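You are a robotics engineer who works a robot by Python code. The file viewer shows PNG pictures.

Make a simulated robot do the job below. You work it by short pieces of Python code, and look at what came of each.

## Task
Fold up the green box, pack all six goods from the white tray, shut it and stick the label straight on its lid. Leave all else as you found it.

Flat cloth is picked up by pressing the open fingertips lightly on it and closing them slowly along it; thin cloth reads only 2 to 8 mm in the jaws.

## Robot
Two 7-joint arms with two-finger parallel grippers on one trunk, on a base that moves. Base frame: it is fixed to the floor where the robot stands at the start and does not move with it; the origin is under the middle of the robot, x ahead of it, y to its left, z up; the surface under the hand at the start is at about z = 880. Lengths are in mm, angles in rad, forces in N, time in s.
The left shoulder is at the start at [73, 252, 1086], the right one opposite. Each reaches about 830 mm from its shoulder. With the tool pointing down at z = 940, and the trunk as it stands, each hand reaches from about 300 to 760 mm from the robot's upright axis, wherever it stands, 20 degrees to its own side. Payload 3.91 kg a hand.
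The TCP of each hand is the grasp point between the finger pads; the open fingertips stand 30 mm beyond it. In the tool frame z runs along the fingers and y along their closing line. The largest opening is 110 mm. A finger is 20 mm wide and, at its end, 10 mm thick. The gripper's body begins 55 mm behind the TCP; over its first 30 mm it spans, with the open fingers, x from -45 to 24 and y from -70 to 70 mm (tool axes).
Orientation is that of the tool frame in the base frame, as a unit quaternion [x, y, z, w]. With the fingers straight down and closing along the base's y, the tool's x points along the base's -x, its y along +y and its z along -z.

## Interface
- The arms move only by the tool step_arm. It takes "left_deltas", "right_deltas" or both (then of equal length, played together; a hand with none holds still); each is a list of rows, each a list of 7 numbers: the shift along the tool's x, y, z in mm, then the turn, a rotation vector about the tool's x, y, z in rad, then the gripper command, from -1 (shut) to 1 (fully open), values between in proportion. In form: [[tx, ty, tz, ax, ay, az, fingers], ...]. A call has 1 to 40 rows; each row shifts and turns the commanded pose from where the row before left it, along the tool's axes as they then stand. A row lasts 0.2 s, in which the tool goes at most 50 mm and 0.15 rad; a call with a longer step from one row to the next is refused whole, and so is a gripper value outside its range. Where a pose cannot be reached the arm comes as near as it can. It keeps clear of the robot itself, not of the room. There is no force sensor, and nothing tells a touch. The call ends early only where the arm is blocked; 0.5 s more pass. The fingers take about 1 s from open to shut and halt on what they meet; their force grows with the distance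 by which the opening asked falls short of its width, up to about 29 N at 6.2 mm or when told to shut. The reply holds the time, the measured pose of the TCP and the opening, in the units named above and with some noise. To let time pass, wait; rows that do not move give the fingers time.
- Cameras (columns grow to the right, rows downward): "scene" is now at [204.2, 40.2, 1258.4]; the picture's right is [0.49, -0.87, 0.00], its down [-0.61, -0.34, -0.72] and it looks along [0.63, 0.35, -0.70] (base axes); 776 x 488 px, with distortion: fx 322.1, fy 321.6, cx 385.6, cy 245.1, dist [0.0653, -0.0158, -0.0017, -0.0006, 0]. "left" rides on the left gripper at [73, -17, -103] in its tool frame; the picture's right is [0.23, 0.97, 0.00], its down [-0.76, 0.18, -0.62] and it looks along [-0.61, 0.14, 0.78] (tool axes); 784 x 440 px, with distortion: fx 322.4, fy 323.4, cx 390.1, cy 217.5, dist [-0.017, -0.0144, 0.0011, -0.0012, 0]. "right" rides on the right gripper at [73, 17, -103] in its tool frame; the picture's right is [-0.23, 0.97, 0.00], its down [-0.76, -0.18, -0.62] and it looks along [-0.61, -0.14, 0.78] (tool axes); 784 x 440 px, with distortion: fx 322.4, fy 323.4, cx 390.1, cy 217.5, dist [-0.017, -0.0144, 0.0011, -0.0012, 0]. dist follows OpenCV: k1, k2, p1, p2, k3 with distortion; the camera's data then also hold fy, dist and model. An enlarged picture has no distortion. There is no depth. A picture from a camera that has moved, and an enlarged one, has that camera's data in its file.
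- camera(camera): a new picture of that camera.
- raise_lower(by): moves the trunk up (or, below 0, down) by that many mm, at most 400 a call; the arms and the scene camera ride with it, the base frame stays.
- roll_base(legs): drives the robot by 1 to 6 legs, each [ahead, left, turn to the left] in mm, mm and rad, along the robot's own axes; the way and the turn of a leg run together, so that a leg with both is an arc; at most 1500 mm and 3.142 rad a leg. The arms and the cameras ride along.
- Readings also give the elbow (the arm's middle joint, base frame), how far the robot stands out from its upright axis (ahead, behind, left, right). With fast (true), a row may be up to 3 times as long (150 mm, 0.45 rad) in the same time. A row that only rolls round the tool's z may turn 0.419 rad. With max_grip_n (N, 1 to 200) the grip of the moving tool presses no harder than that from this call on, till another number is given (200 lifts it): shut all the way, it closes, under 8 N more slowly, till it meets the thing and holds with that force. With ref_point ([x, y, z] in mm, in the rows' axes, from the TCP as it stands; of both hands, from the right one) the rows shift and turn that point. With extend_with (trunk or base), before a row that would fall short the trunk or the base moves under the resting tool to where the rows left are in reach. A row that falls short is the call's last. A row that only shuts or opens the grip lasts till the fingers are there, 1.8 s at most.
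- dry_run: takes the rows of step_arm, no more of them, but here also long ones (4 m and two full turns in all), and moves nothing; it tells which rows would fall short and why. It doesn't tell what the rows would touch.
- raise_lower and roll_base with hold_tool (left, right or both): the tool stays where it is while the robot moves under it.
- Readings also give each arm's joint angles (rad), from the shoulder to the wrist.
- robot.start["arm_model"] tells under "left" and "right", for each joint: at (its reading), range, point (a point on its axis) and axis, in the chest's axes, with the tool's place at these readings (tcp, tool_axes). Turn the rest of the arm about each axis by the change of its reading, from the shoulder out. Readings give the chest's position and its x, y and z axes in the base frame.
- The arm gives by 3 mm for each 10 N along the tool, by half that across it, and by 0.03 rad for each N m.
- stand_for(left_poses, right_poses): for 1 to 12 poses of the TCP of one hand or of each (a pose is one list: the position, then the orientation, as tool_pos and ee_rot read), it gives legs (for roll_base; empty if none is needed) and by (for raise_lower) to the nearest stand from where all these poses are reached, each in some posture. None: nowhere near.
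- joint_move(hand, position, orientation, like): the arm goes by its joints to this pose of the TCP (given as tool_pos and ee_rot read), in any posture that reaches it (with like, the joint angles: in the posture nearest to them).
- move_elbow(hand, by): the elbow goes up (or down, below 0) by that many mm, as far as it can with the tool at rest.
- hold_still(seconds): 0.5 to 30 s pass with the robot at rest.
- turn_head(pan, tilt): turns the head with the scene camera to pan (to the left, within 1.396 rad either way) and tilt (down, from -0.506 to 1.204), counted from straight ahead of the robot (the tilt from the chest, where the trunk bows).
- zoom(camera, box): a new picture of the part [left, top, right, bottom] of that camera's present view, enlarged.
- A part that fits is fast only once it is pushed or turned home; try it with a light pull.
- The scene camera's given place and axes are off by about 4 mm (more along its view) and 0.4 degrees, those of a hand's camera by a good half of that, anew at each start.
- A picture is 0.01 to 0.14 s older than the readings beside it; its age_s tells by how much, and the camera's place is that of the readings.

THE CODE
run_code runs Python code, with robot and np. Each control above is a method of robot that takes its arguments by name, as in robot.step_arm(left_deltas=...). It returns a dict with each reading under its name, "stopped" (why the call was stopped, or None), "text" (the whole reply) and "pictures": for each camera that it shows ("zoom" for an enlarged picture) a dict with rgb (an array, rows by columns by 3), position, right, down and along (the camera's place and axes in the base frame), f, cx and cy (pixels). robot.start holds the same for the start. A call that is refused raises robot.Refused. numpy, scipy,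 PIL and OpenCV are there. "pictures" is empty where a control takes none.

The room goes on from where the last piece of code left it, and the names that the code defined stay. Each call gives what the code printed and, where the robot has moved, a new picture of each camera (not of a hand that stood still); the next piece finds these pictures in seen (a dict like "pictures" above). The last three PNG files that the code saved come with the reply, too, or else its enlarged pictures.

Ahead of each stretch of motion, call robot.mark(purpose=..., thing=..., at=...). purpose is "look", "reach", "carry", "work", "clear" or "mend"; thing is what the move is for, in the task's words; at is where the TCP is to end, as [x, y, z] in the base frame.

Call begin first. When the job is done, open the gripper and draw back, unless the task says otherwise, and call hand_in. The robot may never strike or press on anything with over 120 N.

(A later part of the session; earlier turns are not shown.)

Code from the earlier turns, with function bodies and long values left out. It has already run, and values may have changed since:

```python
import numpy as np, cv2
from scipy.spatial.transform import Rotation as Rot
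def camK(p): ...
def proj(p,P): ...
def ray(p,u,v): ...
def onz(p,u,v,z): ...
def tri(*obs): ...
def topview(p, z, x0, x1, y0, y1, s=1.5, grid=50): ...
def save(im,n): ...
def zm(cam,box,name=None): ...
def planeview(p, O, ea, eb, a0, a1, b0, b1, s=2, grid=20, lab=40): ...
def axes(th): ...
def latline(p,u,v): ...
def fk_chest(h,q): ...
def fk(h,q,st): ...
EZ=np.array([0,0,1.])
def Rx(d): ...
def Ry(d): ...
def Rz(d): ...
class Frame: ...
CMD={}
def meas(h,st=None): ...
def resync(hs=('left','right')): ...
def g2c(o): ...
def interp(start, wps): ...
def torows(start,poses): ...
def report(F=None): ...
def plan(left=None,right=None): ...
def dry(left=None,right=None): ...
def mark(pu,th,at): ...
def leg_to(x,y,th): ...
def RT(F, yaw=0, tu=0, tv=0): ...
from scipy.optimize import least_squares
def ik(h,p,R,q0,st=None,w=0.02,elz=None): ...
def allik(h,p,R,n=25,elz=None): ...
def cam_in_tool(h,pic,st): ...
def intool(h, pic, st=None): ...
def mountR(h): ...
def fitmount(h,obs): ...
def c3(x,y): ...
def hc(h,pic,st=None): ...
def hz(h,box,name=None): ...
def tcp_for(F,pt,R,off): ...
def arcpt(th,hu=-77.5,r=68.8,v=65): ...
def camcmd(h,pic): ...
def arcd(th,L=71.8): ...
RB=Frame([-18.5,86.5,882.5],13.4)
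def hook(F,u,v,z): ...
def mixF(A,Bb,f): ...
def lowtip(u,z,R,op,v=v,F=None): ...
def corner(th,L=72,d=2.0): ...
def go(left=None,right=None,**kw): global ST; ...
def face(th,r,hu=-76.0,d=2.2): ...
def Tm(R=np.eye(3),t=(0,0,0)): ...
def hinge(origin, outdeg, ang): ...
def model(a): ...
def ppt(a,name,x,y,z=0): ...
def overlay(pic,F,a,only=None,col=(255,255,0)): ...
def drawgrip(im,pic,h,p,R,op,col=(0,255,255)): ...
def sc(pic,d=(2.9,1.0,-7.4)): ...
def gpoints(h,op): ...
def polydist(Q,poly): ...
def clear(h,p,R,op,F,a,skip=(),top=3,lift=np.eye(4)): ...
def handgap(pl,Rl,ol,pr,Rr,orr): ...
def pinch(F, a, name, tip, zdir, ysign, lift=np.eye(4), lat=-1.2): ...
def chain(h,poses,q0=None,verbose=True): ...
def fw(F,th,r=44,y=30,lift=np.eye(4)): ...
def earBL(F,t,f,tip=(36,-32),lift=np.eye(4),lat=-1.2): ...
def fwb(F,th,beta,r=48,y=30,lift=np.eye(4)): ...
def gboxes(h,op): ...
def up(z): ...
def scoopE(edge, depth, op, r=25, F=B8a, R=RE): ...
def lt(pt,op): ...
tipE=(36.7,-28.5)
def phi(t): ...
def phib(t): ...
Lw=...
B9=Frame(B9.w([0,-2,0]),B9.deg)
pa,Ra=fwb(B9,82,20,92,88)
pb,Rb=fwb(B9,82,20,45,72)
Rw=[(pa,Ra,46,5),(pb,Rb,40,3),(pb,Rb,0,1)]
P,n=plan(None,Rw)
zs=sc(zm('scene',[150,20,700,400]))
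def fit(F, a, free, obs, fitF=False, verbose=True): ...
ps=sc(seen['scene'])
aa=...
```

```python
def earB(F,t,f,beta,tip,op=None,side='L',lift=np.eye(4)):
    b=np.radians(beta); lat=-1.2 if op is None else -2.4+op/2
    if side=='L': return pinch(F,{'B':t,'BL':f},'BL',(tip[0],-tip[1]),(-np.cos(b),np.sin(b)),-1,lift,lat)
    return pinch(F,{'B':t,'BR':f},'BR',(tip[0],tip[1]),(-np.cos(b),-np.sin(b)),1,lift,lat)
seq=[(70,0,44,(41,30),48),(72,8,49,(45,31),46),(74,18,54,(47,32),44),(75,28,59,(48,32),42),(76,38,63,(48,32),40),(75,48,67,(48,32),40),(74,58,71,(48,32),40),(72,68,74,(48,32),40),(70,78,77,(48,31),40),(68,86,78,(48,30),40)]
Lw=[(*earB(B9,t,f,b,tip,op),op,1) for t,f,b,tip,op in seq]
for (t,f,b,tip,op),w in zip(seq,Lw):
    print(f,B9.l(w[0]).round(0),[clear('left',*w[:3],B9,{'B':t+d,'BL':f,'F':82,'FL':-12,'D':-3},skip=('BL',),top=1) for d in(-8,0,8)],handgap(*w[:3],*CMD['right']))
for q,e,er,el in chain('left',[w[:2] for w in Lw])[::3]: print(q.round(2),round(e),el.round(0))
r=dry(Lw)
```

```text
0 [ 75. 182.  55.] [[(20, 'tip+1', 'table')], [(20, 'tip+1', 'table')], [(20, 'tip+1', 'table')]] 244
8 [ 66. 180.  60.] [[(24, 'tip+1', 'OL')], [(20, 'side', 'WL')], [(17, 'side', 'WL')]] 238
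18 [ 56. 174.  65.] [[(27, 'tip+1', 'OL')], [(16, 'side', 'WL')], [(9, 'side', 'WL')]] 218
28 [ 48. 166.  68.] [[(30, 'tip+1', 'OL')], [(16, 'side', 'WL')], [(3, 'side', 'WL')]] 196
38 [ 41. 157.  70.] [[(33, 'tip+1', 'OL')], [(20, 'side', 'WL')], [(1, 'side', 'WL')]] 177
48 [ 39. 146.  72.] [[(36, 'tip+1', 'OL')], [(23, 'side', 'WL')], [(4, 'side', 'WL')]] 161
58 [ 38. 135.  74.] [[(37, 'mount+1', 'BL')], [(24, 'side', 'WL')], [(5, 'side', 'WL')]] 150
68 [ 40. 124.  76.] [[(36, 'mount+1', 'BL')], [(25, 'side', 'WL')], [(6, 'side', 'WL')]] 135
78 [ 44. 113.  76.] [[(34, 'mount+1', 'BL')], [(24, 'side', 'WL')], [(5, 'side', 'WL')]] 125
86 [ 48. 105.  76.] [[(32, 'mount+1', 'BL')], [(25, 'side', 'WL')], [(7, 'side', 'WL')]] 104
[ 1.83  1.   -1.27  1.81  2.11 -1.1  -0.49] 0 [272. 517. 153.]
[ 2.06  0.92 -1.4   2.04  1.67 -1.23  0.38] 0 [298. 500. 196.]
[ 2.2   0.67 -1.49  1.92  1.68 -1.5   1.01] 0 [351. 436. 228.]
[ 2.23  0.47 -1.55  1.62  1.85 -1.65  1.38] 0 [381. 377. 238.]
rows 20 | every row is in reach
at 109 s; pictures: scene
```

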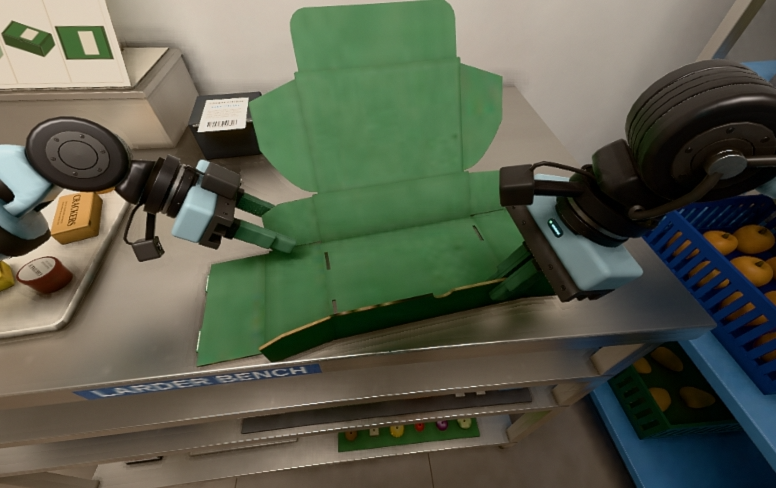

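```python
def flow(h,wps,v=35,w=0.14,n=None,smooth=0,start=None):
    # resample waypoints (p,R,g) into even rows, easing at both ends
    K=[tuple(start or CMD[h])]+[tuple(x[:3]) for x in wps]
    for _ in range(smooth):
        N=[K[0]]
        for i,(a,b) in enumerate(zip(K[:-1],K[1:])):
            rv=Rot.from_matrix(a[1].T@b[1]).as_rotvec()
            mk=lambda f:(a[0]+(b[0]-a[0])*f,a[1]@Rot.from_rotvec(rv*f).as_matrix(),a[2]+(b[2]-a[2])*f)
            if i>0: N.append(mk(.25))
            if i<len(K)-2: N.append(mk(.75))
        K=N+[K[-1]]
    c=[max(np.linalg.norm(b[0]-a[0])/v,np.linalg.norm(Rot.from_matrix(a[1].T@b[1]).as_rotvec())/w,1e-6) for a,b in zip(K[:-1],K[1:])]
    S=np.concatenate([[0],np.cumsum(c)]); m=max(int(np.ceil(S[-1]+0.9)),n or 1)
    wt=np.ones(m); 
    if m>2: wt[0]=0.6; wt[-1]=0.5
    out=[]
    for s in np.cumsum(wt)/wt.sum()*S[-1]:
        i=min(np.searchsorted(S,s-1e-9)-1,len(c)-1); i=max(i,0); f=np.clip((s-S[i])/c[i],0,1); a,b=K[i],K[i+1]
        out.append((a[0]+(b[0]-a[0])*f,a[1]@Rot.from_rotvec(Rot.from_matrix(a[1].T@b[1]).as_rotvec()*f).as_matrix(),a[2]+(b[2]-a[2])*f,1))
    return out
seq=[(70,0,43,(41,30),48),(72,8,46,(45,31),46),(74,18,50,(47,32),44),(75,28,54,(48,32),42),(76,38,58,(48,32),40),(75,48,62,(48,32),40),(74,58,67,(48,32),40),(72,68,71,(48,32),40),(70,78,75,(48,31),40),(68,88,78,(48,30),40)]
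Lw=flow('left',[(*earB(B9,t,f,b,tip,op),op) for t,f,b,tip,op in seq])
r=dry(Lw)
mark('work','green box back ear',Lw[-1][0])
go(Lw); report(B9)
S16=dict(seen); zs=sc(zm('scene',[150,20,700,400])); save(zs['rgb'],'a.png')
```

```text
rows 15 | every row is in reach
left box [ 48.4 103.3  75.7] err [-0.5  0.   0.1] rot [-0.   0.2 -0. ] open 40.9 q [2.201, 0.464, -1.527, 1.606, 1.836, -1.669, 1.419] elb [267.5, 542.2, 1118.6]
right box [-87.6 -81.2  70.9] err [ 1.3  1.  -1.4] rot [-0.4  0.1  0.1] open 2.5 q [2.37, 0.827, -1.73, 2.159, -1.332, 1.14, -0.592] elb [396.4, -303.8, 1146.3]
at 113 s; pictures: scene, left, a.png
```

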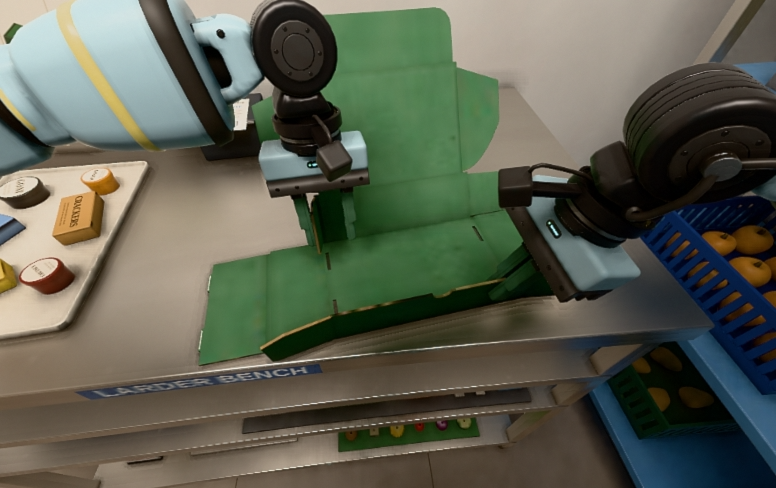

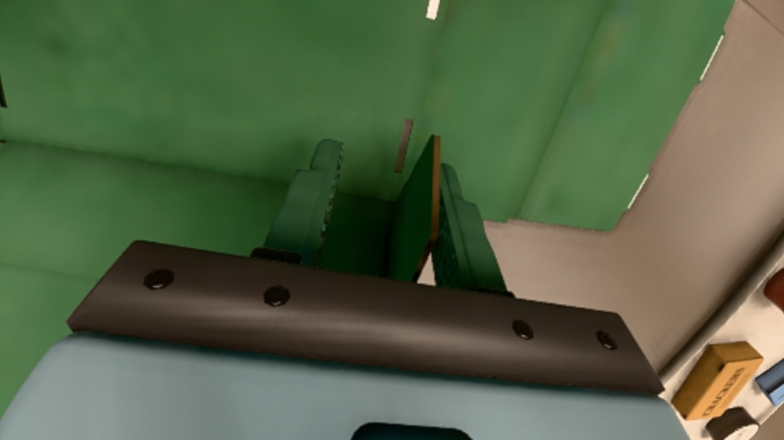

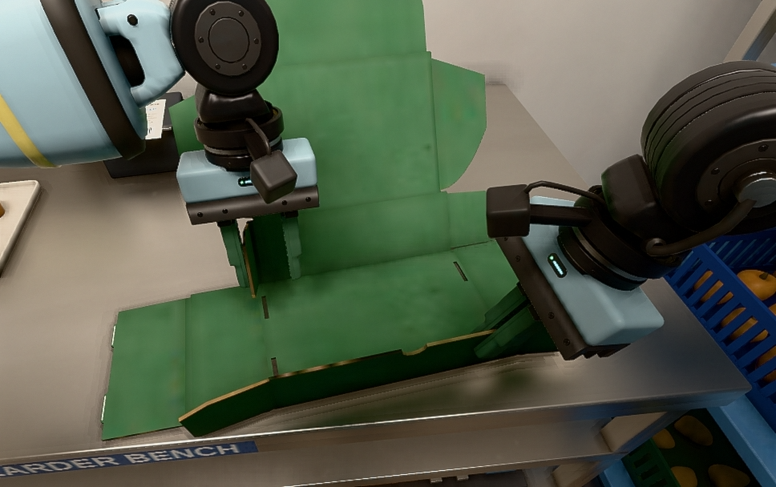

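```python
pl_=camcmd('left',seen['left'])
obs=[(pl_,'bottom',25,115.5,(409,120)),(pl_,'bottom',57,115.5,(399,171)),(pl_,'bottom',-25,115.5,(431,19)),(pl_,'IL',70,73,(612,231)),(pl_,'bottom',57,-115.5,(4,106)),
     (zs,'bottom',57,-115.5,(457,262)),(zs,'bottom',25,-115.5,(465,280)),(zs,'IL',70,-73,(103,440)),
     (zs,'D',151.5,-110.5,(429,52)),(zs,'D',0,-110.5,(440,191)),(pl_,'BL',73,-5,(435,136)),(pl_,'BL',73,-55,(433,237))]
aa,B10=fit(B9,{'B':62,'F':82,'BL':88,'D':-4,'T':-3,'FL':-12,'FR':-12},['B','D','BL'],obs,True)
save(overlay(pl_,B10,aa),'a.png'); save(overlay(zs,B10,aa),'b.png'); print(RB.l(B10.O),B10.deg-13.4)
```

```text
{'B': 65.9, 'D': -20.4, 'BL': 81.7} [13.3 -4.1 -3.7] res [  -9.2   18.3  -11.6   16.8   -7.5   24.7   75.9 -144.1   -5.     5.8
   -0.8   -2.4    1.1   -0.7   29.4 -188.8    9.1    6.3   11.1   -0.4
   -2.7    9.6   -1.3    0.2]
[499.06815789 -16.96871918   0.        ] 12.683242688534643
at 113 s; pictures: a.png, b.png
```

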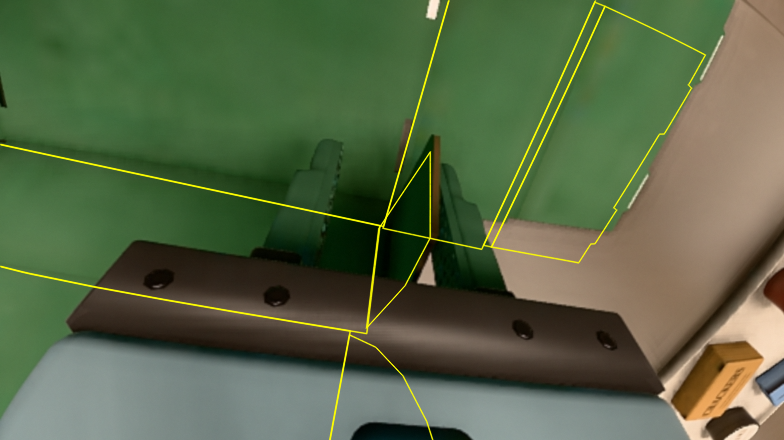

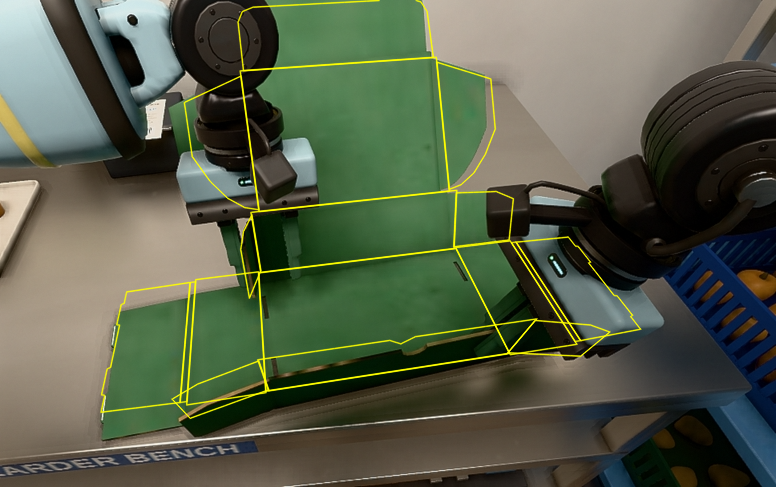

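```python
obs[3]=(pl_,'IL',70,-73,(612,231)); obs[7]=(zs,'IL',70,73,(103,440))
aa,B10=fit(B9,{'B':62,'F':82,'BL':88,'D':-4,'T':-3,'FL':-12,'FR':-12},['B','D','BL'],obs,True)
save(np.vstack([overlay(pl_,B10,aa),np.pad(overlay(zs,B10,aa),((0,0),(0,8),(0,0)))]),'a.png'); print(RB.l(B10.O),B10.deg-13.4)
```

```text
{'B': 55.0, 'D': 1.2, 'BL': 85.6} [ 1.9 -2.7  0.1] res [-1.7 -0.7 -2.4 -0.1 -2.5  0.7 -5.3 -0.7  0.2  1.2 -4.1  1.  -0.   2.5
 -3.5  2.8  0.   0.  -1.8  1.7  0.2 -0.8 -0.  -0.1]
[487.72797788 -18.83173481   0.        ] 16.519566377724054
at 113 s; pictures: a.png
```

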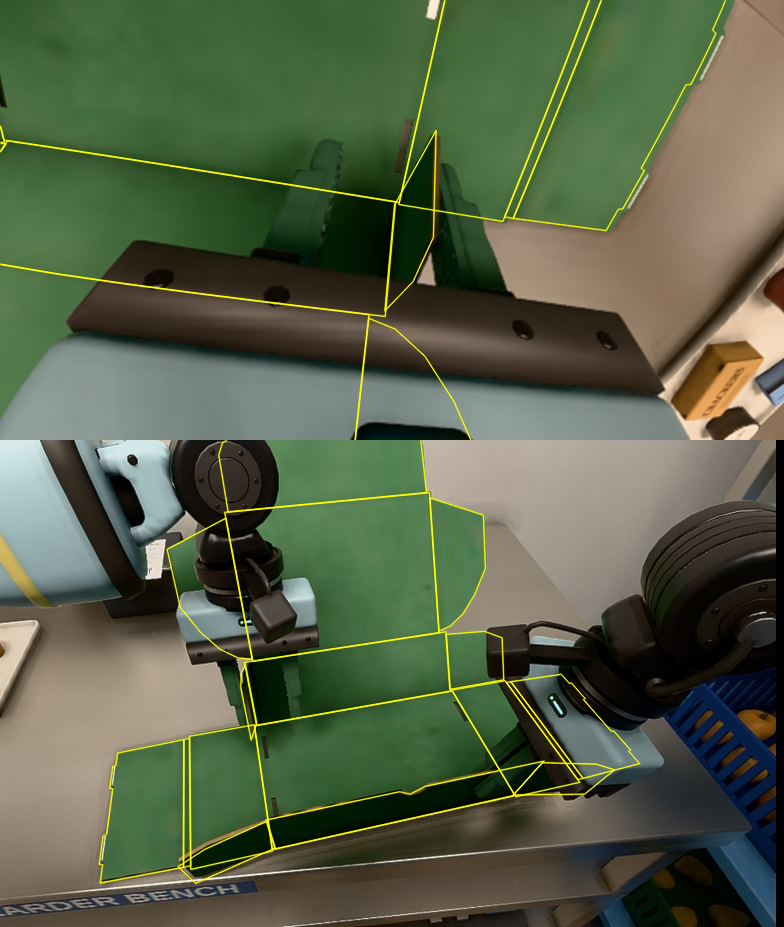

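```python
B10=Frame(B10.w([0,1.8,0]),B10.deg)
gE=(46,28); bE=74
p1,R1_=earB(B10,57,89,bE,gE)
Lw=[(*earB(B10,57,89,bE,gE,op=24),24,2),(p1,R1_,3,2),(p1,R1_,0,1)]
L2=flow('left',[(*earB(B10,t,90,bE,gE),0) for t in(62,70,78,87)],start=(p1,R1_,0))
a87={'B':87,'BL':90,'F':82,'FL':-12,'FR':-12}
print(clear('left',*L2[-1][:3],B10,a87,skip=('BL',)),handgap(*L2[-1][:3],*CMD['right']))
r=dry(Lw+L2)
mark('work','green box back wall',L2[-1][0])
go(Lw+L2); report(B10)
zs=sc(zm('scene',[150,20,700,400])); pl_=camcmd('left',robot.camera(camera='left')['pictures']['left'])
save(np.vstack([overlay(pl_,B10,a87),np.pad(overlay(zs,B10,a87),((0,0),(0,8),(0,0)))]),'a.png')
```

```text
[(28, 'side', 'WL'), (28, 'side', 'D'), (28, 'tip+1', 'OL')] 98
rows 10 | every row is in reach
left box [ 26.2 119.8  60.9] err [-0.  -0.4  1.3] rot [ 0.1  0.3 -0.3] open 2.4 q [2.285, 0.531, -1.639, 1.983, 1.499, -1.566, 1.735] elb [250.3, 557.7, 1134.8]
right box [-89.5 -80.   70.7] err [ 1.4  1.2 -1.6] rot [-0.2 -0.1  0. ] open 2.5 q [2.372, 0.829, -1.726, 2.159, -1.33, 1.14, -0.592] elb [394.9, -306.9, 1145.8]
at 115 s; pictures: scene, left, a.png
```

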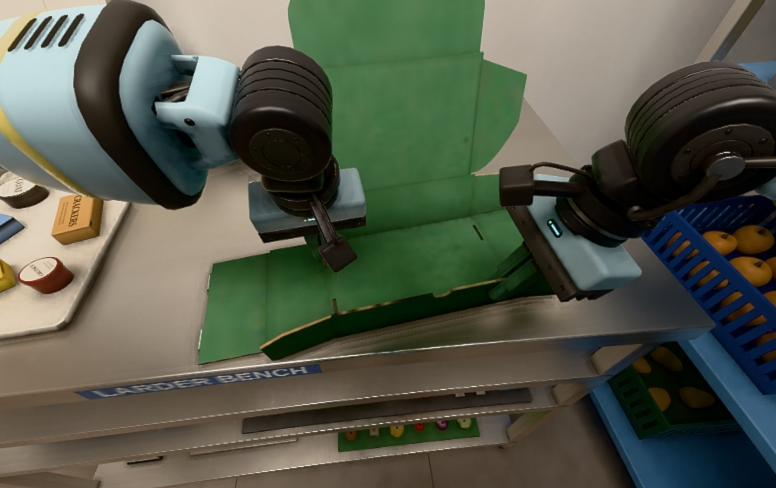

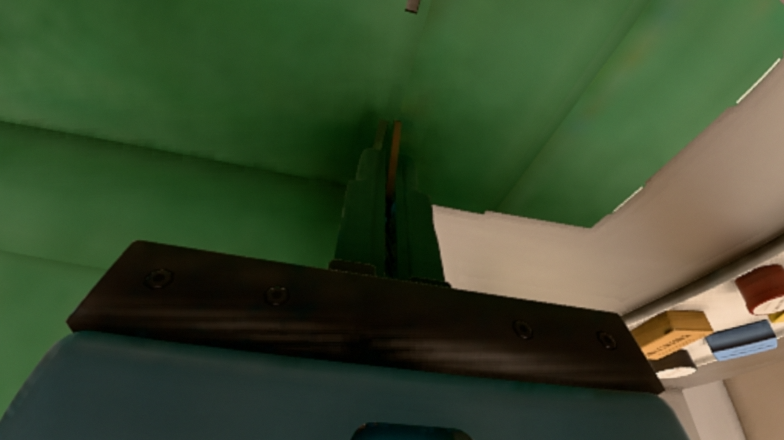

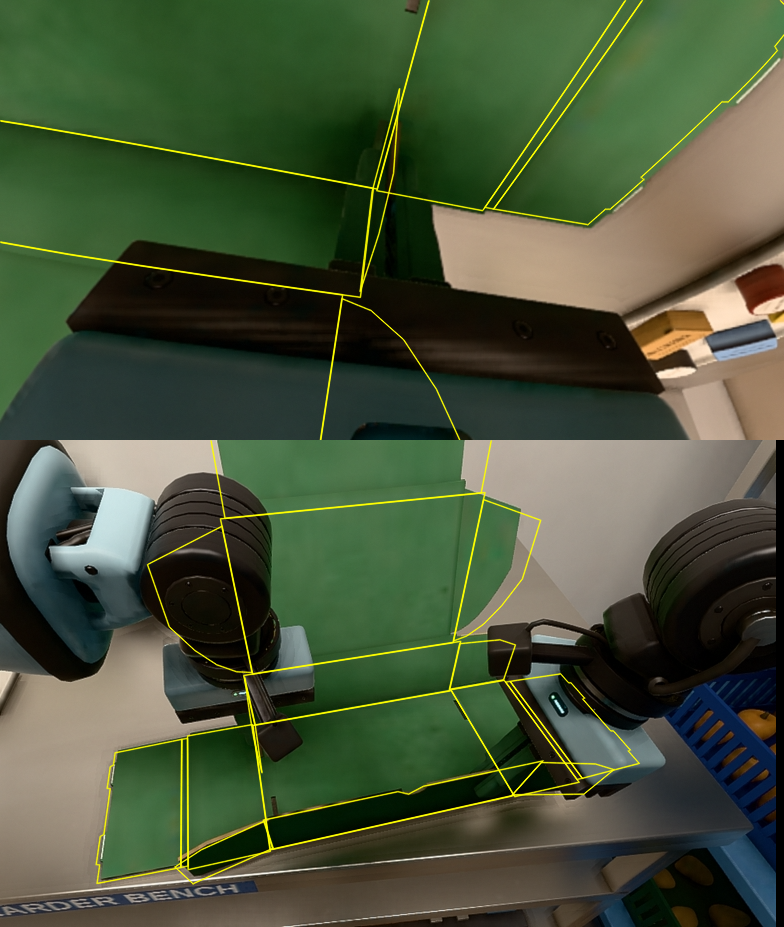

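```python
zq=camcmd('left',zm('left',[300,60,500,260],'a.png'))
obs=[(zs,'D',151.5,-110.5,(463,40)),(zs,'D',0,-110.5,(454,196)),(zs,'WR',63,123,(521,70)),(pl_,'BL',73,-5,(397,121))]
aa,_=fit(B10,dict(a87,B=80),['B','D'],obs)
aa,_=fit(B10,dict(a87,B=80),['B'],obs[-1:])
zs2=sc(zm('scene',[420,130,560,230],'b.png'))
```

```text
{'B': 77.0, 'D': -0.1}  res [ 0.7  2.9 -7.4  0.8 -1.5  0.4 -0.2 -3.9]
{'B': 73.5}  res [-0.7 -0.1]
at 115 s; pictures: a.png, b.png
```

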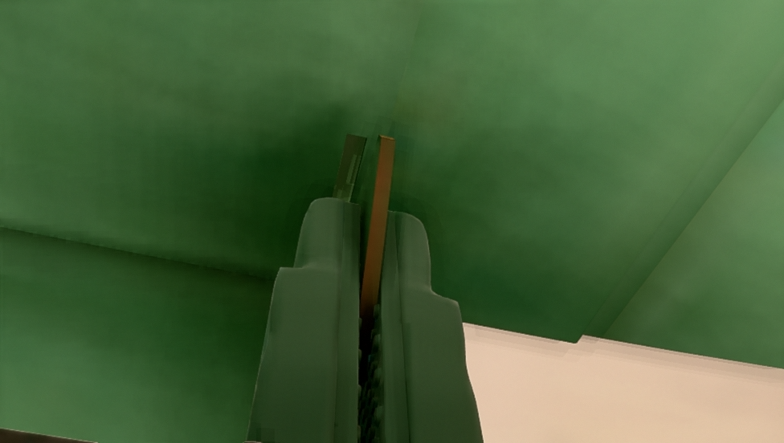

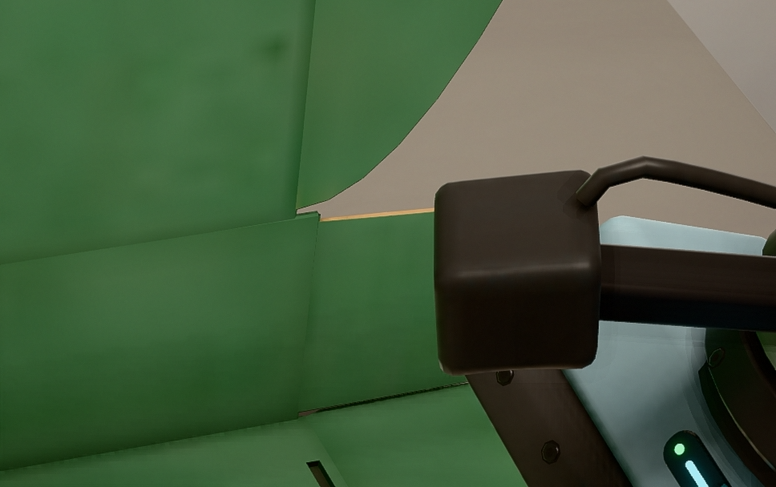

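```python
def about(F,p,R,axis,deg,pt):
    Q=F.R@Rot.from_rotvec(np.array(axis,float)*np.radians(deg)).as_matrix()@F.R.T; c=F.w(pt); return c+Q@(p-c),Q@R
p,R,g=CMD['left']
Lw=[(*about(B10,p,R,[0,1,0],-d,[77.5,0,0]),0,1) for d in(3,8,12)]
print(clear('left',*Lw[-1][:3],B10,a87,skip=('BL',)))
go(Lw); report(B10)
zs=sc(zm('scene',[150,20,700,400])); pl_=camcmd('left',robot.camera(camera='left')['pictures']['left'])
save(np.vstack([overlay(pl_,B10,a87),np.pad(overlay(zs,B10,a87),((0,0),(0,8),(0,0)))]),'a.png')
```

```text
[(16, 'tip+1', 'OL'), (16, 'tip+1', 'bottom'), (16, 'tip-1', 'bottom')]
left box [ 14.3 118.9  49.8] err [-0.7 -1.3  2.2] rot [ 0.1  0.  -0.2] open 2.4 q [2.309, 0.497, -1.723, 2.136, 1.279, -1.581, 1.929] elb [256.3, 547.6, 1141.7]
right box [-89.7 -79.9  70.6] err [ 1.2  1.3 -1.7] rot [-0.1  0.1  0.3] open 2.5 q [2.372, 0.827, -1.728, 2.159, -1.328, 1.14, -0.592] elb [395.7, -303.4, 1144.4]
at 116 s; pictures: scene, left, a.png
```

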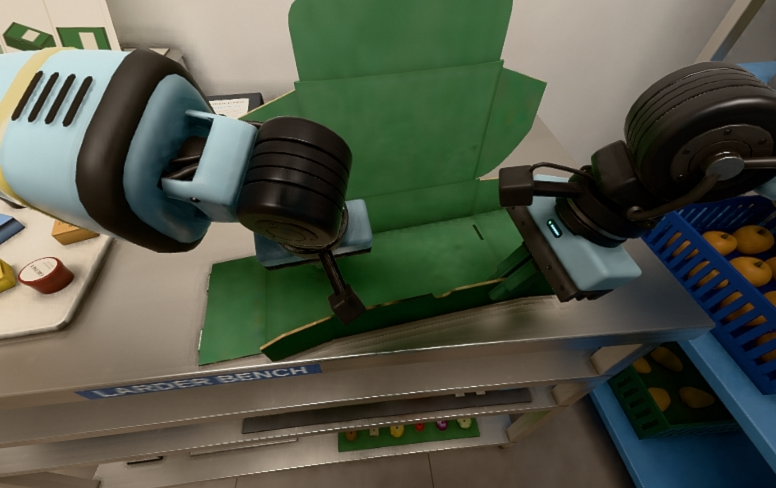

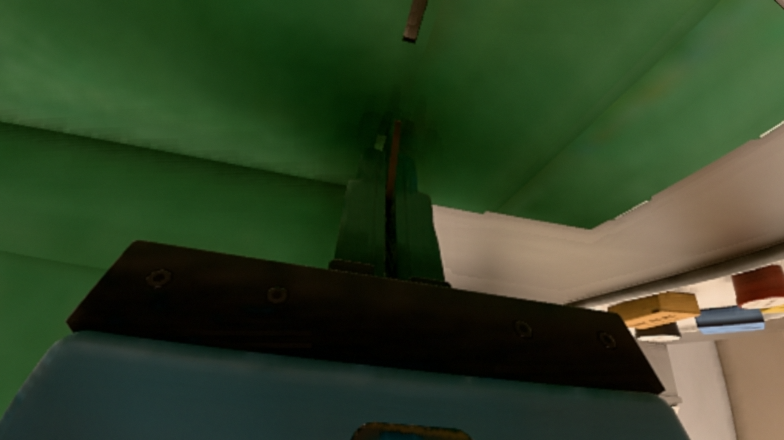

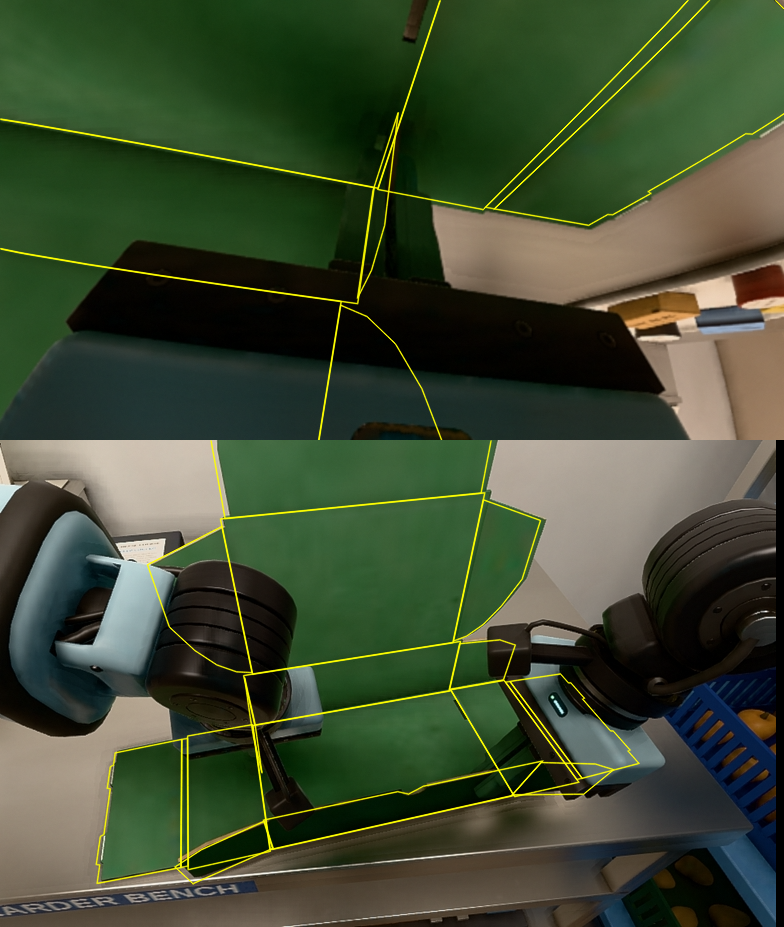

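```python
def touch(h,F,a,name,xy,R,op=0,gap=0.0,side=-1,off=(0,0,30),lift=np.eye(4)):
    # TCP so that the fingers just touch the panel's outer (side=-1) face with tool point `off` over xy
    M,poly=model(a)[name]; M=lift@M; Rl=M[:3,:3].T@F.R.T@R
    G=np.vstack([v for k,v in gpoints(h,op).items() if k[:3] in('tip','sha')])
    Q=(G-np.array(off))@Rl.T+[xy[0],xy[1],0]
    Q0=Q.copy(); Q0[:,2]=-1.2; ins=polydist(Q0,poly)<0.5
    dz=(-2.4-gap-Q[ins,2].max()) if side<0 else (gap-Q[ins,2].min())
    return F.w((M@[xy[0],xy[1],dz,1])[:3])-R@np.array(off,float)
base={'B':87,'BL':90,'FL':-12,'BR':0}
seqF=[(-14,80,-90,12,6),(8,84,-80,10,0),(35,89,-62,6,0),(62,87,-42,3,0),(90,80,-24,0,0),(115,73,-10,0,0),(135,69,-2,0,0),(150,66,0,0,0)]
RwF=[]
for f,t,yaw,lean,gap in seqF:
    R=RT(B10,yaw,0,lean); a=dict(base,F=t,FR=f); p=touch('right',B10,a,'FR',(52,-42),R,0,gap); RwF.append((p,R,0))
    print(f,B10.l(p).round(0),clear('right',p,R,0,B10,a,skip=('FR',),top=2),handgap(*CMD['left'],p,R,0))
pr_,Rr_,_=CMD['right']
Ra=[(pr_,Rr_,22,1)]+flow('right',[(pr_-Rr_[:,2]*38,Rr_,22),(RwF[0][0]+EZ*40,RwF[0][1],4),RwF[0]],start=(pr_,Rr_,22),smooth=1,v=40)
P,n=plan(None,Ra); print([clear('right',*x,B10,dict(base,F=80,FR=-12),top=1) for x in P['right']])
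Rs_=flow('right',RwF[1:],start=RwF[0],v=20)
p,R,g=CMD['left']; LA=(p.copy(),R.copy())
pp,RR=about(B10,p,R,[1,0,0],2.0,[0,119,0]); Lw=[(pp-EZ*1.5,RR,0,3)]
r=dry(Lw,Ra+Rs_)
```

```text
-14 [-125. -169.   64.] [(35, 'tip+1', 'table'), (35, 'tip-1', 'table')] 160
8 [ -89. -178.   71.] [(40, 'tip+1', 'OR'), (40, 'tip-1', 'OR')] 159
35 [ -59. -172.   72.] [(41, 'tip-1', 'OR'), (41, 'tip+1', 'OR')] 147
62 [ -41. -158.   74.] [(43, 'tip-1', 'OR'), (44, 'tip+1', 'OR')] 139
90 [ -34. -135.   80.] [(44, 'tip-1', 'F'), (44, 'tip+1', 'F')] 131
115 [ -38. -112.   86.] [(43, 'tip-1', 'F'), (45, 'tip+1', 'F')] 120
135 [-48. -94.  86.] [(38, 'tip-1', 'F'), (39, 'tip+1', 'F')] 104
150 [-59. -82.  84.] [(30, 'tip+1', 'F'), (30, 'tip-1', 'F')] 93
[[(9, 'tip+1', 'F')], [(9, 'tip-1', 'F')], [(5, 'tip+1', 'F')], [(10, 'tip+1', 'FR')], [(12, 'tip+1', 'FR')], [(6, 'shank+1', 'FR')]]
rows 20 | every row is in reach
at 116 s; pictures: scene
```

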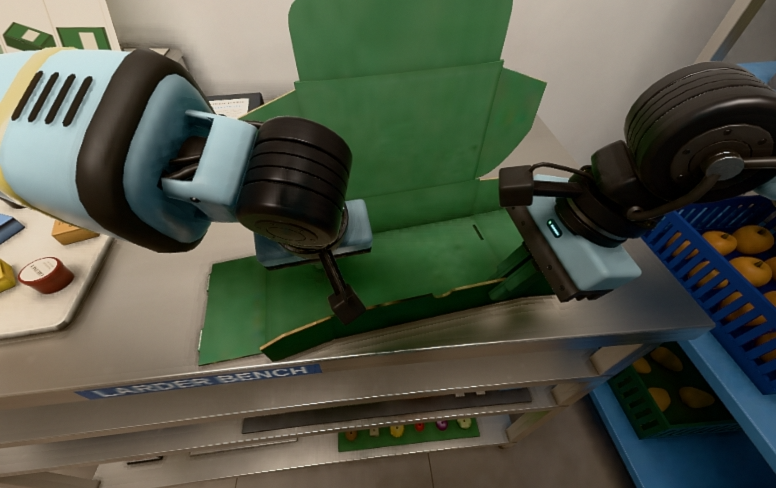

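```python
Ra=[(pr_,Rr_,22,1)]+flow('right',[(pr_-Rr_[:,2]*50,Rr_,22),(RwF[0][0]+EZ*52,RwF[0][1],0),RwF[0]],start=(pr_,Rr_,22),smooth=1,v=36)
mark('work','green box right front ear',Rs_[-1][0])
go(Lw,Ra+Rs_); report(B10)
zs=sc(zm('scene',[300,130,680,370])); pr=camcmd('right',seen['right'] if False else robot.camera(camera='right')['pictures']['right'])
a=dict(base,F=66,FR=150)
save(np.vstack([overlay(pr,B10,a),np.pad(overlay(zs,B10,a),((0,0),(0,8),(0,0)))]),'a.png')
```

```text
left box [ 14.9 116.9  46.7] err [-0.1 -1.6  0.5] rot [-1.   0.1  0.1] open 2.5 q [2.304, 0.482, -1.726, 2.121, 1.285, -1.593, 1.929] elb [256.2, 541.9, 1140.6]
right box [-57.4 -81.5  82.7] err [ 1.3  0.1 -1.6] rot [-0.1 -0.3  0.2] open 0.2 q [2.361, 0.565, -1.665, 1.937, -1.36, 1.536, -2.079] elb [424.9, -225.2, 1159.3]
at 121 s; pictures: scene, right, a.png
```

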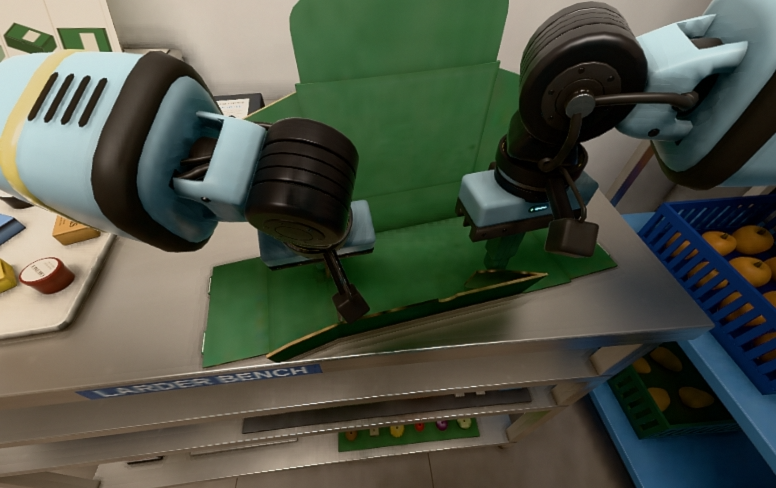

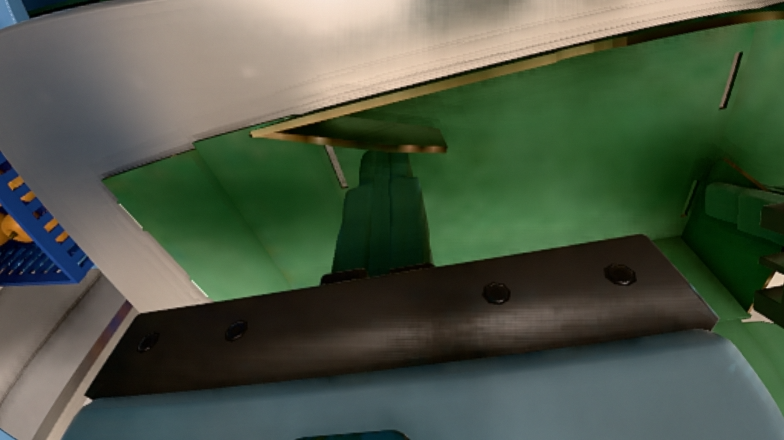

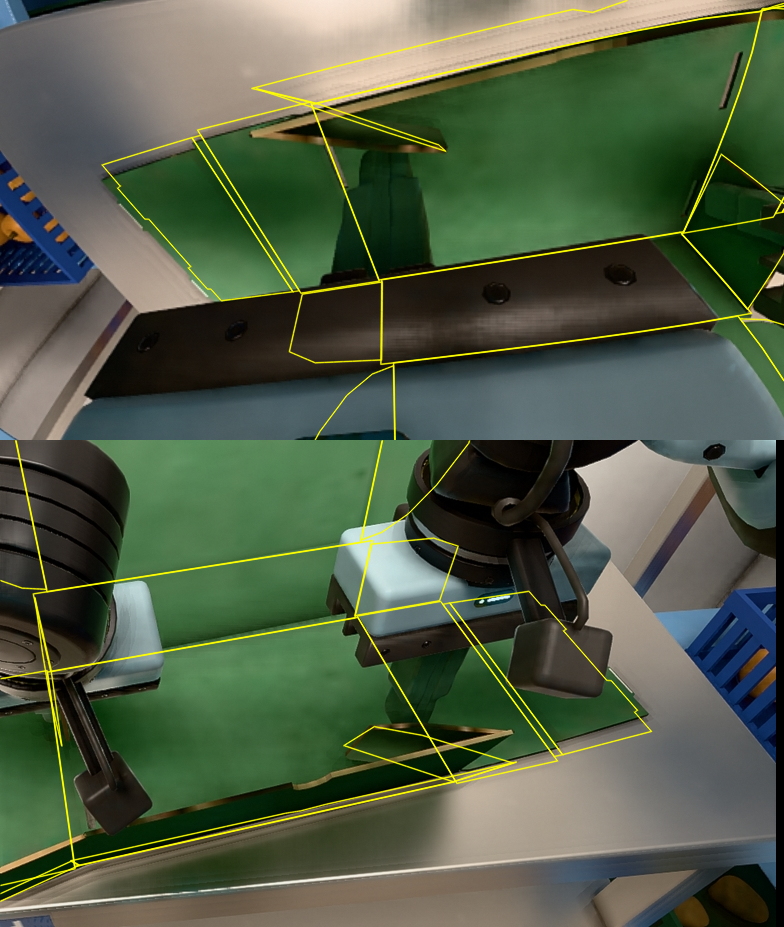

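```python
obs=[(pr,'bottom',-57,-115.5,(329,147)),(pr,'bottom',-25,-115.5,(344,187)),(pr,'bottom',-57,115.5,(739,52)),(pr,'bottom',-25,115.5,(724,108)),(pr,'OR',72.5,-79,(192,143)),(pr,'IR',70,-73,(103,179)),(pr,'bottom',77.5,121,(683,237)),
     (pr,'F',72,119.5,(251,133))]
a,B11=fit(B10,dict(base,F=72),['F'],obs,True)
base={'B':87,'BL':90,'FL':-12,'FR':90,'F':80}
seqB=[(-3,0,37,7),(15,0,34,0),(40,2,27,0),(65,5,18,0),(90,9,10,0),(115,14,3,0),(138,18,0,0),(160,20,0,0)]
RwB=[]
for f,tu,lean,gap in seqB:
    R=RT(B11,0,tu,lean); a=dict(base,BR=f); p=touch('right',B11,a,'BR',(52,40),R,0,gap); RwB.append((p,R,0))
    print(f,B11.l(p).round(0),clear('right',p,R,0,B11,a,skip=('BR',),top=2),handgap(*CMD['left'],p,R,0))
pr_,Rr_,_=CMD['right']
Ra=flow('right',[(pr_+EZ*48+B11.U*12,Rr_,0),(B11.w([20,-235,125]),RT(B11,0,0,25),0),(B11.w([104,-262,100]),RwB[0][1],0),(RwB[0][0]+B11.U*3-B11.V*20+EZ*8,RwB[0][1],0),RwB[0]],smooth=2,v=42)
P,n=plan(None,Ra); print([clear('right',*x,B11,dict(base,BR=0),top=1) for x in P['right']])
Rs_=flow('right',RwB[1:],start=RwB[0],v=20)
for q,e,er,el in chain('right',[w[:2] for w in Ra+Rs_])[::3]: print(q.round(2),round(e),el.round(0))
r=dry(None,Ra+Rs_)
```

```text
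{'F': 73.4} [ 2.7 -2.8  1.3] res [ 0.9 -2.   2.3 -0.5 -3.2  0.1 -4.6 -0.7  3.8 -0.9  2.6 -1.8 -2.5 -5.4
  1.5 -0.6]
-3 [ 103. -188.   63.] [(4, 'rail', 'WR'), (9, 'bar', 'WR')] 247
15 [  80. -190.   65.] [(2, 'rail', 'WR'), (2, 'bar', 'WR')] 243
40 [  58. -183.   68.] [(5, 'blue', 'WR'), (6, 'side', 'WR')] 225
65 [  37. -164.   70.] [(9, 'side', 'WR'), (27, 'wrist', 'WR')] 193
90 [  23. -136.   72.] [(26, 'side', 'WR'), (27, 'shank+1', 'FR')] 156
115 [  19. -113.   72.] [(23, 'shank-1', 'FR'), (24, 'shank+1', 'FR')] 124
138 [ 24. -91.  71.] [(30, 'shank-1', 'FR'), (35, 'tip-1', 'FR')] 100
160 [ 38. -75.  70.] [(22, 'tip+1', 'B'), (22, 'tip-1', 'B')] 84
[[(23, 'tip-1', 'F')], [(24, 'tip-1', 'FR')], [(29, 'tip+1', 'FR')], [(49, 'tip+1', 'FR')], [(39, 'side', 'WR')], [(47, 'rail', 'WR')], [(49, 'tip+1', 'BR')], [(31, 'tip+1', 'BR')], [(12, 'tip+1', 'BR')], [(4, 'rail', 'WR')]]
[ 2.4   0.56 -1.64  1.89 -1.31  1.58 -2.1 ] 0 [ 358. -402.  287.]
[ 2.31  0.72 -1.55  1.58 -1.19  1.58 -2.56] 0 [ 335. -449.  258.]
[ 1.94  0.45 -0.82  0.84 -1.55  1.93 -3.  ] 0 [ 380. -375.  172.]
[ 1.85  0.33 -0.8   0.83 -1.57  1.82 -2.97] 0 [ 388. -340.  142.]
[ 1.76  0.49 -0.82  1.29 -1.62  1.82 -2.73] 0 [ 365. -388.  121.]
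[ 1.76  0.52 -0.92  1.68 -1.82  1.83 -2.46] 0 [ 361. -395.  119.]
[ 1.79  0.42 -1.03  1.82 -2.05  1.82 -2.28] 0 [ 375. -364.  121.]
rows 20 | right hand would fall short: row 8 (row 8: joint 7 at its end (1 is at the shoulder); short by 36.0 mm and 0.07 rad; another posture of the arm reaches the last pose; with extend_with the robot looks for a place from which the rows are in reach)
at 121 s; pictures: scene
```

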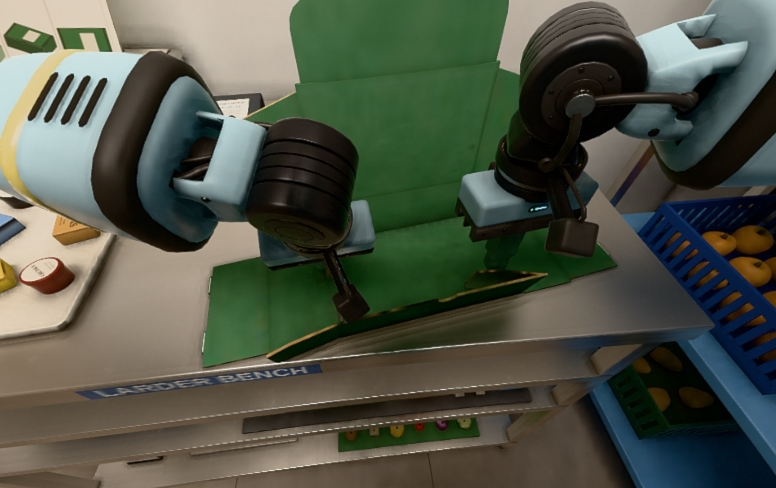

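```python
seqB=[(-3,-28,0,47,7),(15,-26,2,45,0),(40,-20,6,37,0),(65,-14,9,26,0),(90,-8,12,14,0),(115,-4,15,5,0),(138,0,18,0,0),(160,0,20,0,0)]
RwB=[]
for f,yaw,tu,lean,gap in seqB:
    R=RT(B11,yaw,tu,lean); a=dict(base,BR=f); p=touch('right',B11,a,'BR',(53,39),R,0,gap); RwB.append((p,R,0))
    print(f,B11.l(p).round(0),clear('right',p,R,0,B11,a,skip=('BR',),top=2),handgap(*CMD['left'],p,R,0))
Ra=flow('right',[(pr_+EZ*48+B11.U*12,Rr_,0),(B11.w([15,-235,125]),RT(B11,-18,0,28),0),(B11.w([104,-275,95]),RwB[0][1],0),(RwB[0][0]+B11.U*3-B11.V*25+EZ*8,RwB[0][1],0),RwB[0]],smooth=2,v=42)
P,n=plan(None,Ra); print([clear('right',*x,B11,dict(base,BR=0),top=1) for x in P['right']])
Rs_=flow('right',RwB[1:],start=RwB[0],v=20)
for q,e,er,el in chain('right',[w[:2] for w in Ra+Rs_])[::3]: print(q.round(2),round(e),el.round(0))
r=dry(None,Ra+Rs_)
```

```text
-3 [ 107. -193.   58.] [(30, 'tip-1', 'table'), (31, 'rail', 'WR')] 250
15 [  79. -195.   60.] [(19, 'rail', 'WR'), (24, 'bar', 'WR')] 243
40 [  54. -187.   64.] [(11, 'rail', 'WR'), (15, 'bar', 'WR')] 233
65 [  34. -169.   68.] [(10, 'side', 'WR'), (27, 'rail', 'WR')] 205
90 [  21. -140.   70.] [(27, 'shank+1', 'FR'), (28, 'tip+1', 'FR')] 161
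115 [  18. -113.   71.] [(21, 'shank-1', 'FR'), (23, 'tip-1', 'FR')] 126
138 [ 23. -90.  70.] [(29, 'shank-1', 'FR'), (34, 'tip-1', 'FR')] 99
160 [ 38. -74.  69.] [(23, 'tip+1', 'B'), (23, 'tip-1', 'B')] 83
[[(23, 'tip-1', 'F')], [(24, 'tip-1', 'FR')], [(28, 'tip+1', 'FR')], [(46, 'tip+1', 'FR')], [(45, 'rail', 'WR')], [(52, 'rail', 'WR')], [(54, 'tip+1', 'BR')], [(52, 'tip+1', 'BR')], [(33, 'tip+1', 'BR')], [(13, 'tip-1', 'BR')], [(8, 'shank-1', 'BR')]]
[ 2.4   0.56 -1.64  1.89 -1.31  1.58 -2.1 ] 0 [ 358. -402.  287.]
[ 2.31  0.73 -1.56  1.58 -1.15  1.57 -2.37] 0 [ 334. -450.  259.]
[ 2.17  0.63 -1.49  0.96 -0.96  1.67 -2.65] 0 [ 358. -422.  225.]
[ 2.05  0.36 -1.43  0.54 -0.88  1.69 -2.73] 0 [ 393. -342.  191.]
[ 2.03  0.58 -1.43  1.02 -0.92  1.49 -2.61] 0 [ 365. -409.  185.]
[ 2.12  0.74 -1.49  1.52 -1.21  1.32 -2.49] 0 [ 338. -453.  209.]
[ 2.25  0.65 -1.61  1.8  -1.56  1.34 -2.22] 0 [ 352. -428.  243.]
[ 2.28  0.5  -1.65  1.8  -1.72  1.35 -2.12] 0 [ 374. -385.  253.]
rows 22 | right hand would fall short: row 9 (row 9: the arm is stretched; short by 6.0 mm and 0.017 rad; another posture of the arm reaches the last pose; with extend_with the robot looks for a place from which the rows are in reach)
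at 121 s; pictures: scene
```

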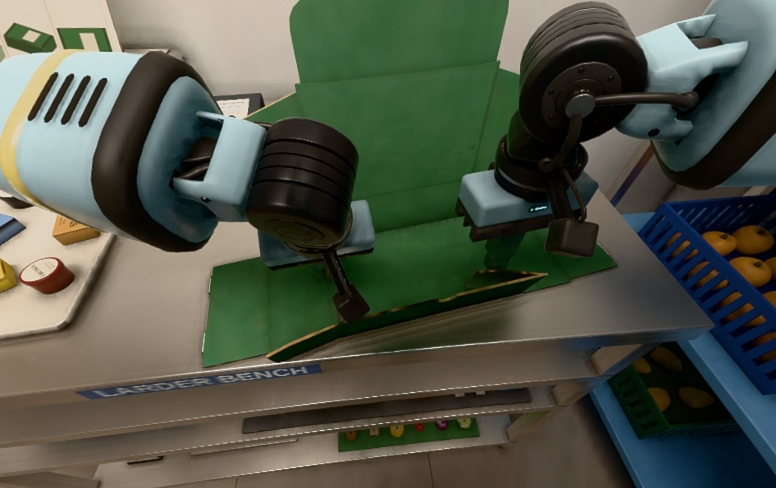

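```python
seqB=[(-3,-26,12,46,6),(15,-24,12,45,0),(40,-20,12,37,0),(65,-14,13,26,0),(90,-8,14,14,0),(115,-4,16,5,0),(138,0,18,0,0),(160,0,20,0,0)]
RwB=[]
for f,yaw,tu,lean,gap in seqB:
    R=RT(B11,yaw,tu,lean); a=dict(base,BR=f); p=touch('right',B11,a,'BR',(54,39),R,0,gap); RwB.append((p,R,0))
    print(f,B11.l(p).round(0),clear('right',p,R,0,B11,a,skip=('BR',),top=2))
Ra=flow('right',[(pr_+EZ*48+B11.U*12,Rr_,0),(B11.w([10,-235,120]),RT(B11,-18,8,28),0),(B11.w([98,-265,90]),RwB[0][1],0),(RwB[0][0]+B11.U*0-B11.V*25+EZ*8,RwB[0][1],0),RwB[0]],smooth=2,v=42)
P,n=plan(None,Ra); print([clear('right',*x,B11,dict(base,BR=0),top=1) for x in P['right']])
Rs_=flow('right',RwB[1:],start=RwB[0],v=20)
r=dry(None,Ra+Rs_)
if 'every row' in r['text']:
    mark('reach','green box right back ear',Ra[-1][0])
    go(None,Ra); report(B11)
    zs=sc(zm('scene',[300,100,700,350])); pr=camcmd('right',robot.camera(camera='right')['pictures']['right'])
    a=dict(base,BR=0)
    save(np.vstack([overlay(pr,B11,a),np.pad(overlay(zs,B11,a),((0,0),(0,8),(0,0)))]),'a.png')
```

```text
-3 [ 104. -193.   58.] [(18, 'rail', 'WR'), (29, 'bar', 'WR')]
15 [  74. -196.   60.] [(26, 'rail', 'WR'), (27, 'bar', 'WR')]
40 [  51. -188.   64.] [(15, 'rail', 'WR'), (25, 'bar', 'WR')]
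65 [  31. -169.   67.] [(18, 'side', 'WR'), (35, 'rail', 'WR')]
90 [  19. -140.   70.] [(25, 'shank+1', 'FR'), (26, 'tip+1', 'FR')]
115 [  16. -112.   71.] [(20, 'shank-1', 'FR'), (21, 'tip-1', 'FR')]
138 [ 22. -90.  70.] [(29, 'shank-1', 'FR'), (34, 'tip-1', 'FR')]
160 [ 37. -73.  69.] [(23, 'tip+1', 'B'), (23, 'tip-1', 'B')]
[[(24, 'tip-1', 'F')], [(23, 'tip-1', 'FR')], [(27, 'tip+1', 'FR')], [(49, 'tip+1', 'FR')], [(54, 'rail', 'WR')], [(55, 'tip+1', 'BR')], [(47, 'tip+1', 'BR')], [(33, 'tip+1', 'BR')], [(14, 'tip-1', 'BR')], [(9, 'shank-1', 'BR')]]
rows 21 | every row is in reach
left box [ 14.8 119.2  46.8] err [-0.2 -1.9  0.6] rot [-1.   0.1 -0. ] open 2.5 q [2.309, 0.483, -1.723, 2.121, 1.29, -1.595, 1.927] elb [258.9, 543.0, 1142.3]
right box [ 105.9 -190.2   55.9] err [ 2.1  2.9 -1.9] rot [0.1 0.2 0.2] open 0.2 q [2.011, 0.548, -1.421, 0.962, -0.897, 1.384, -2.751] elb [435.1, -215.7, 1059.4]
at 124 s; pictures: scene, right, a.png
```

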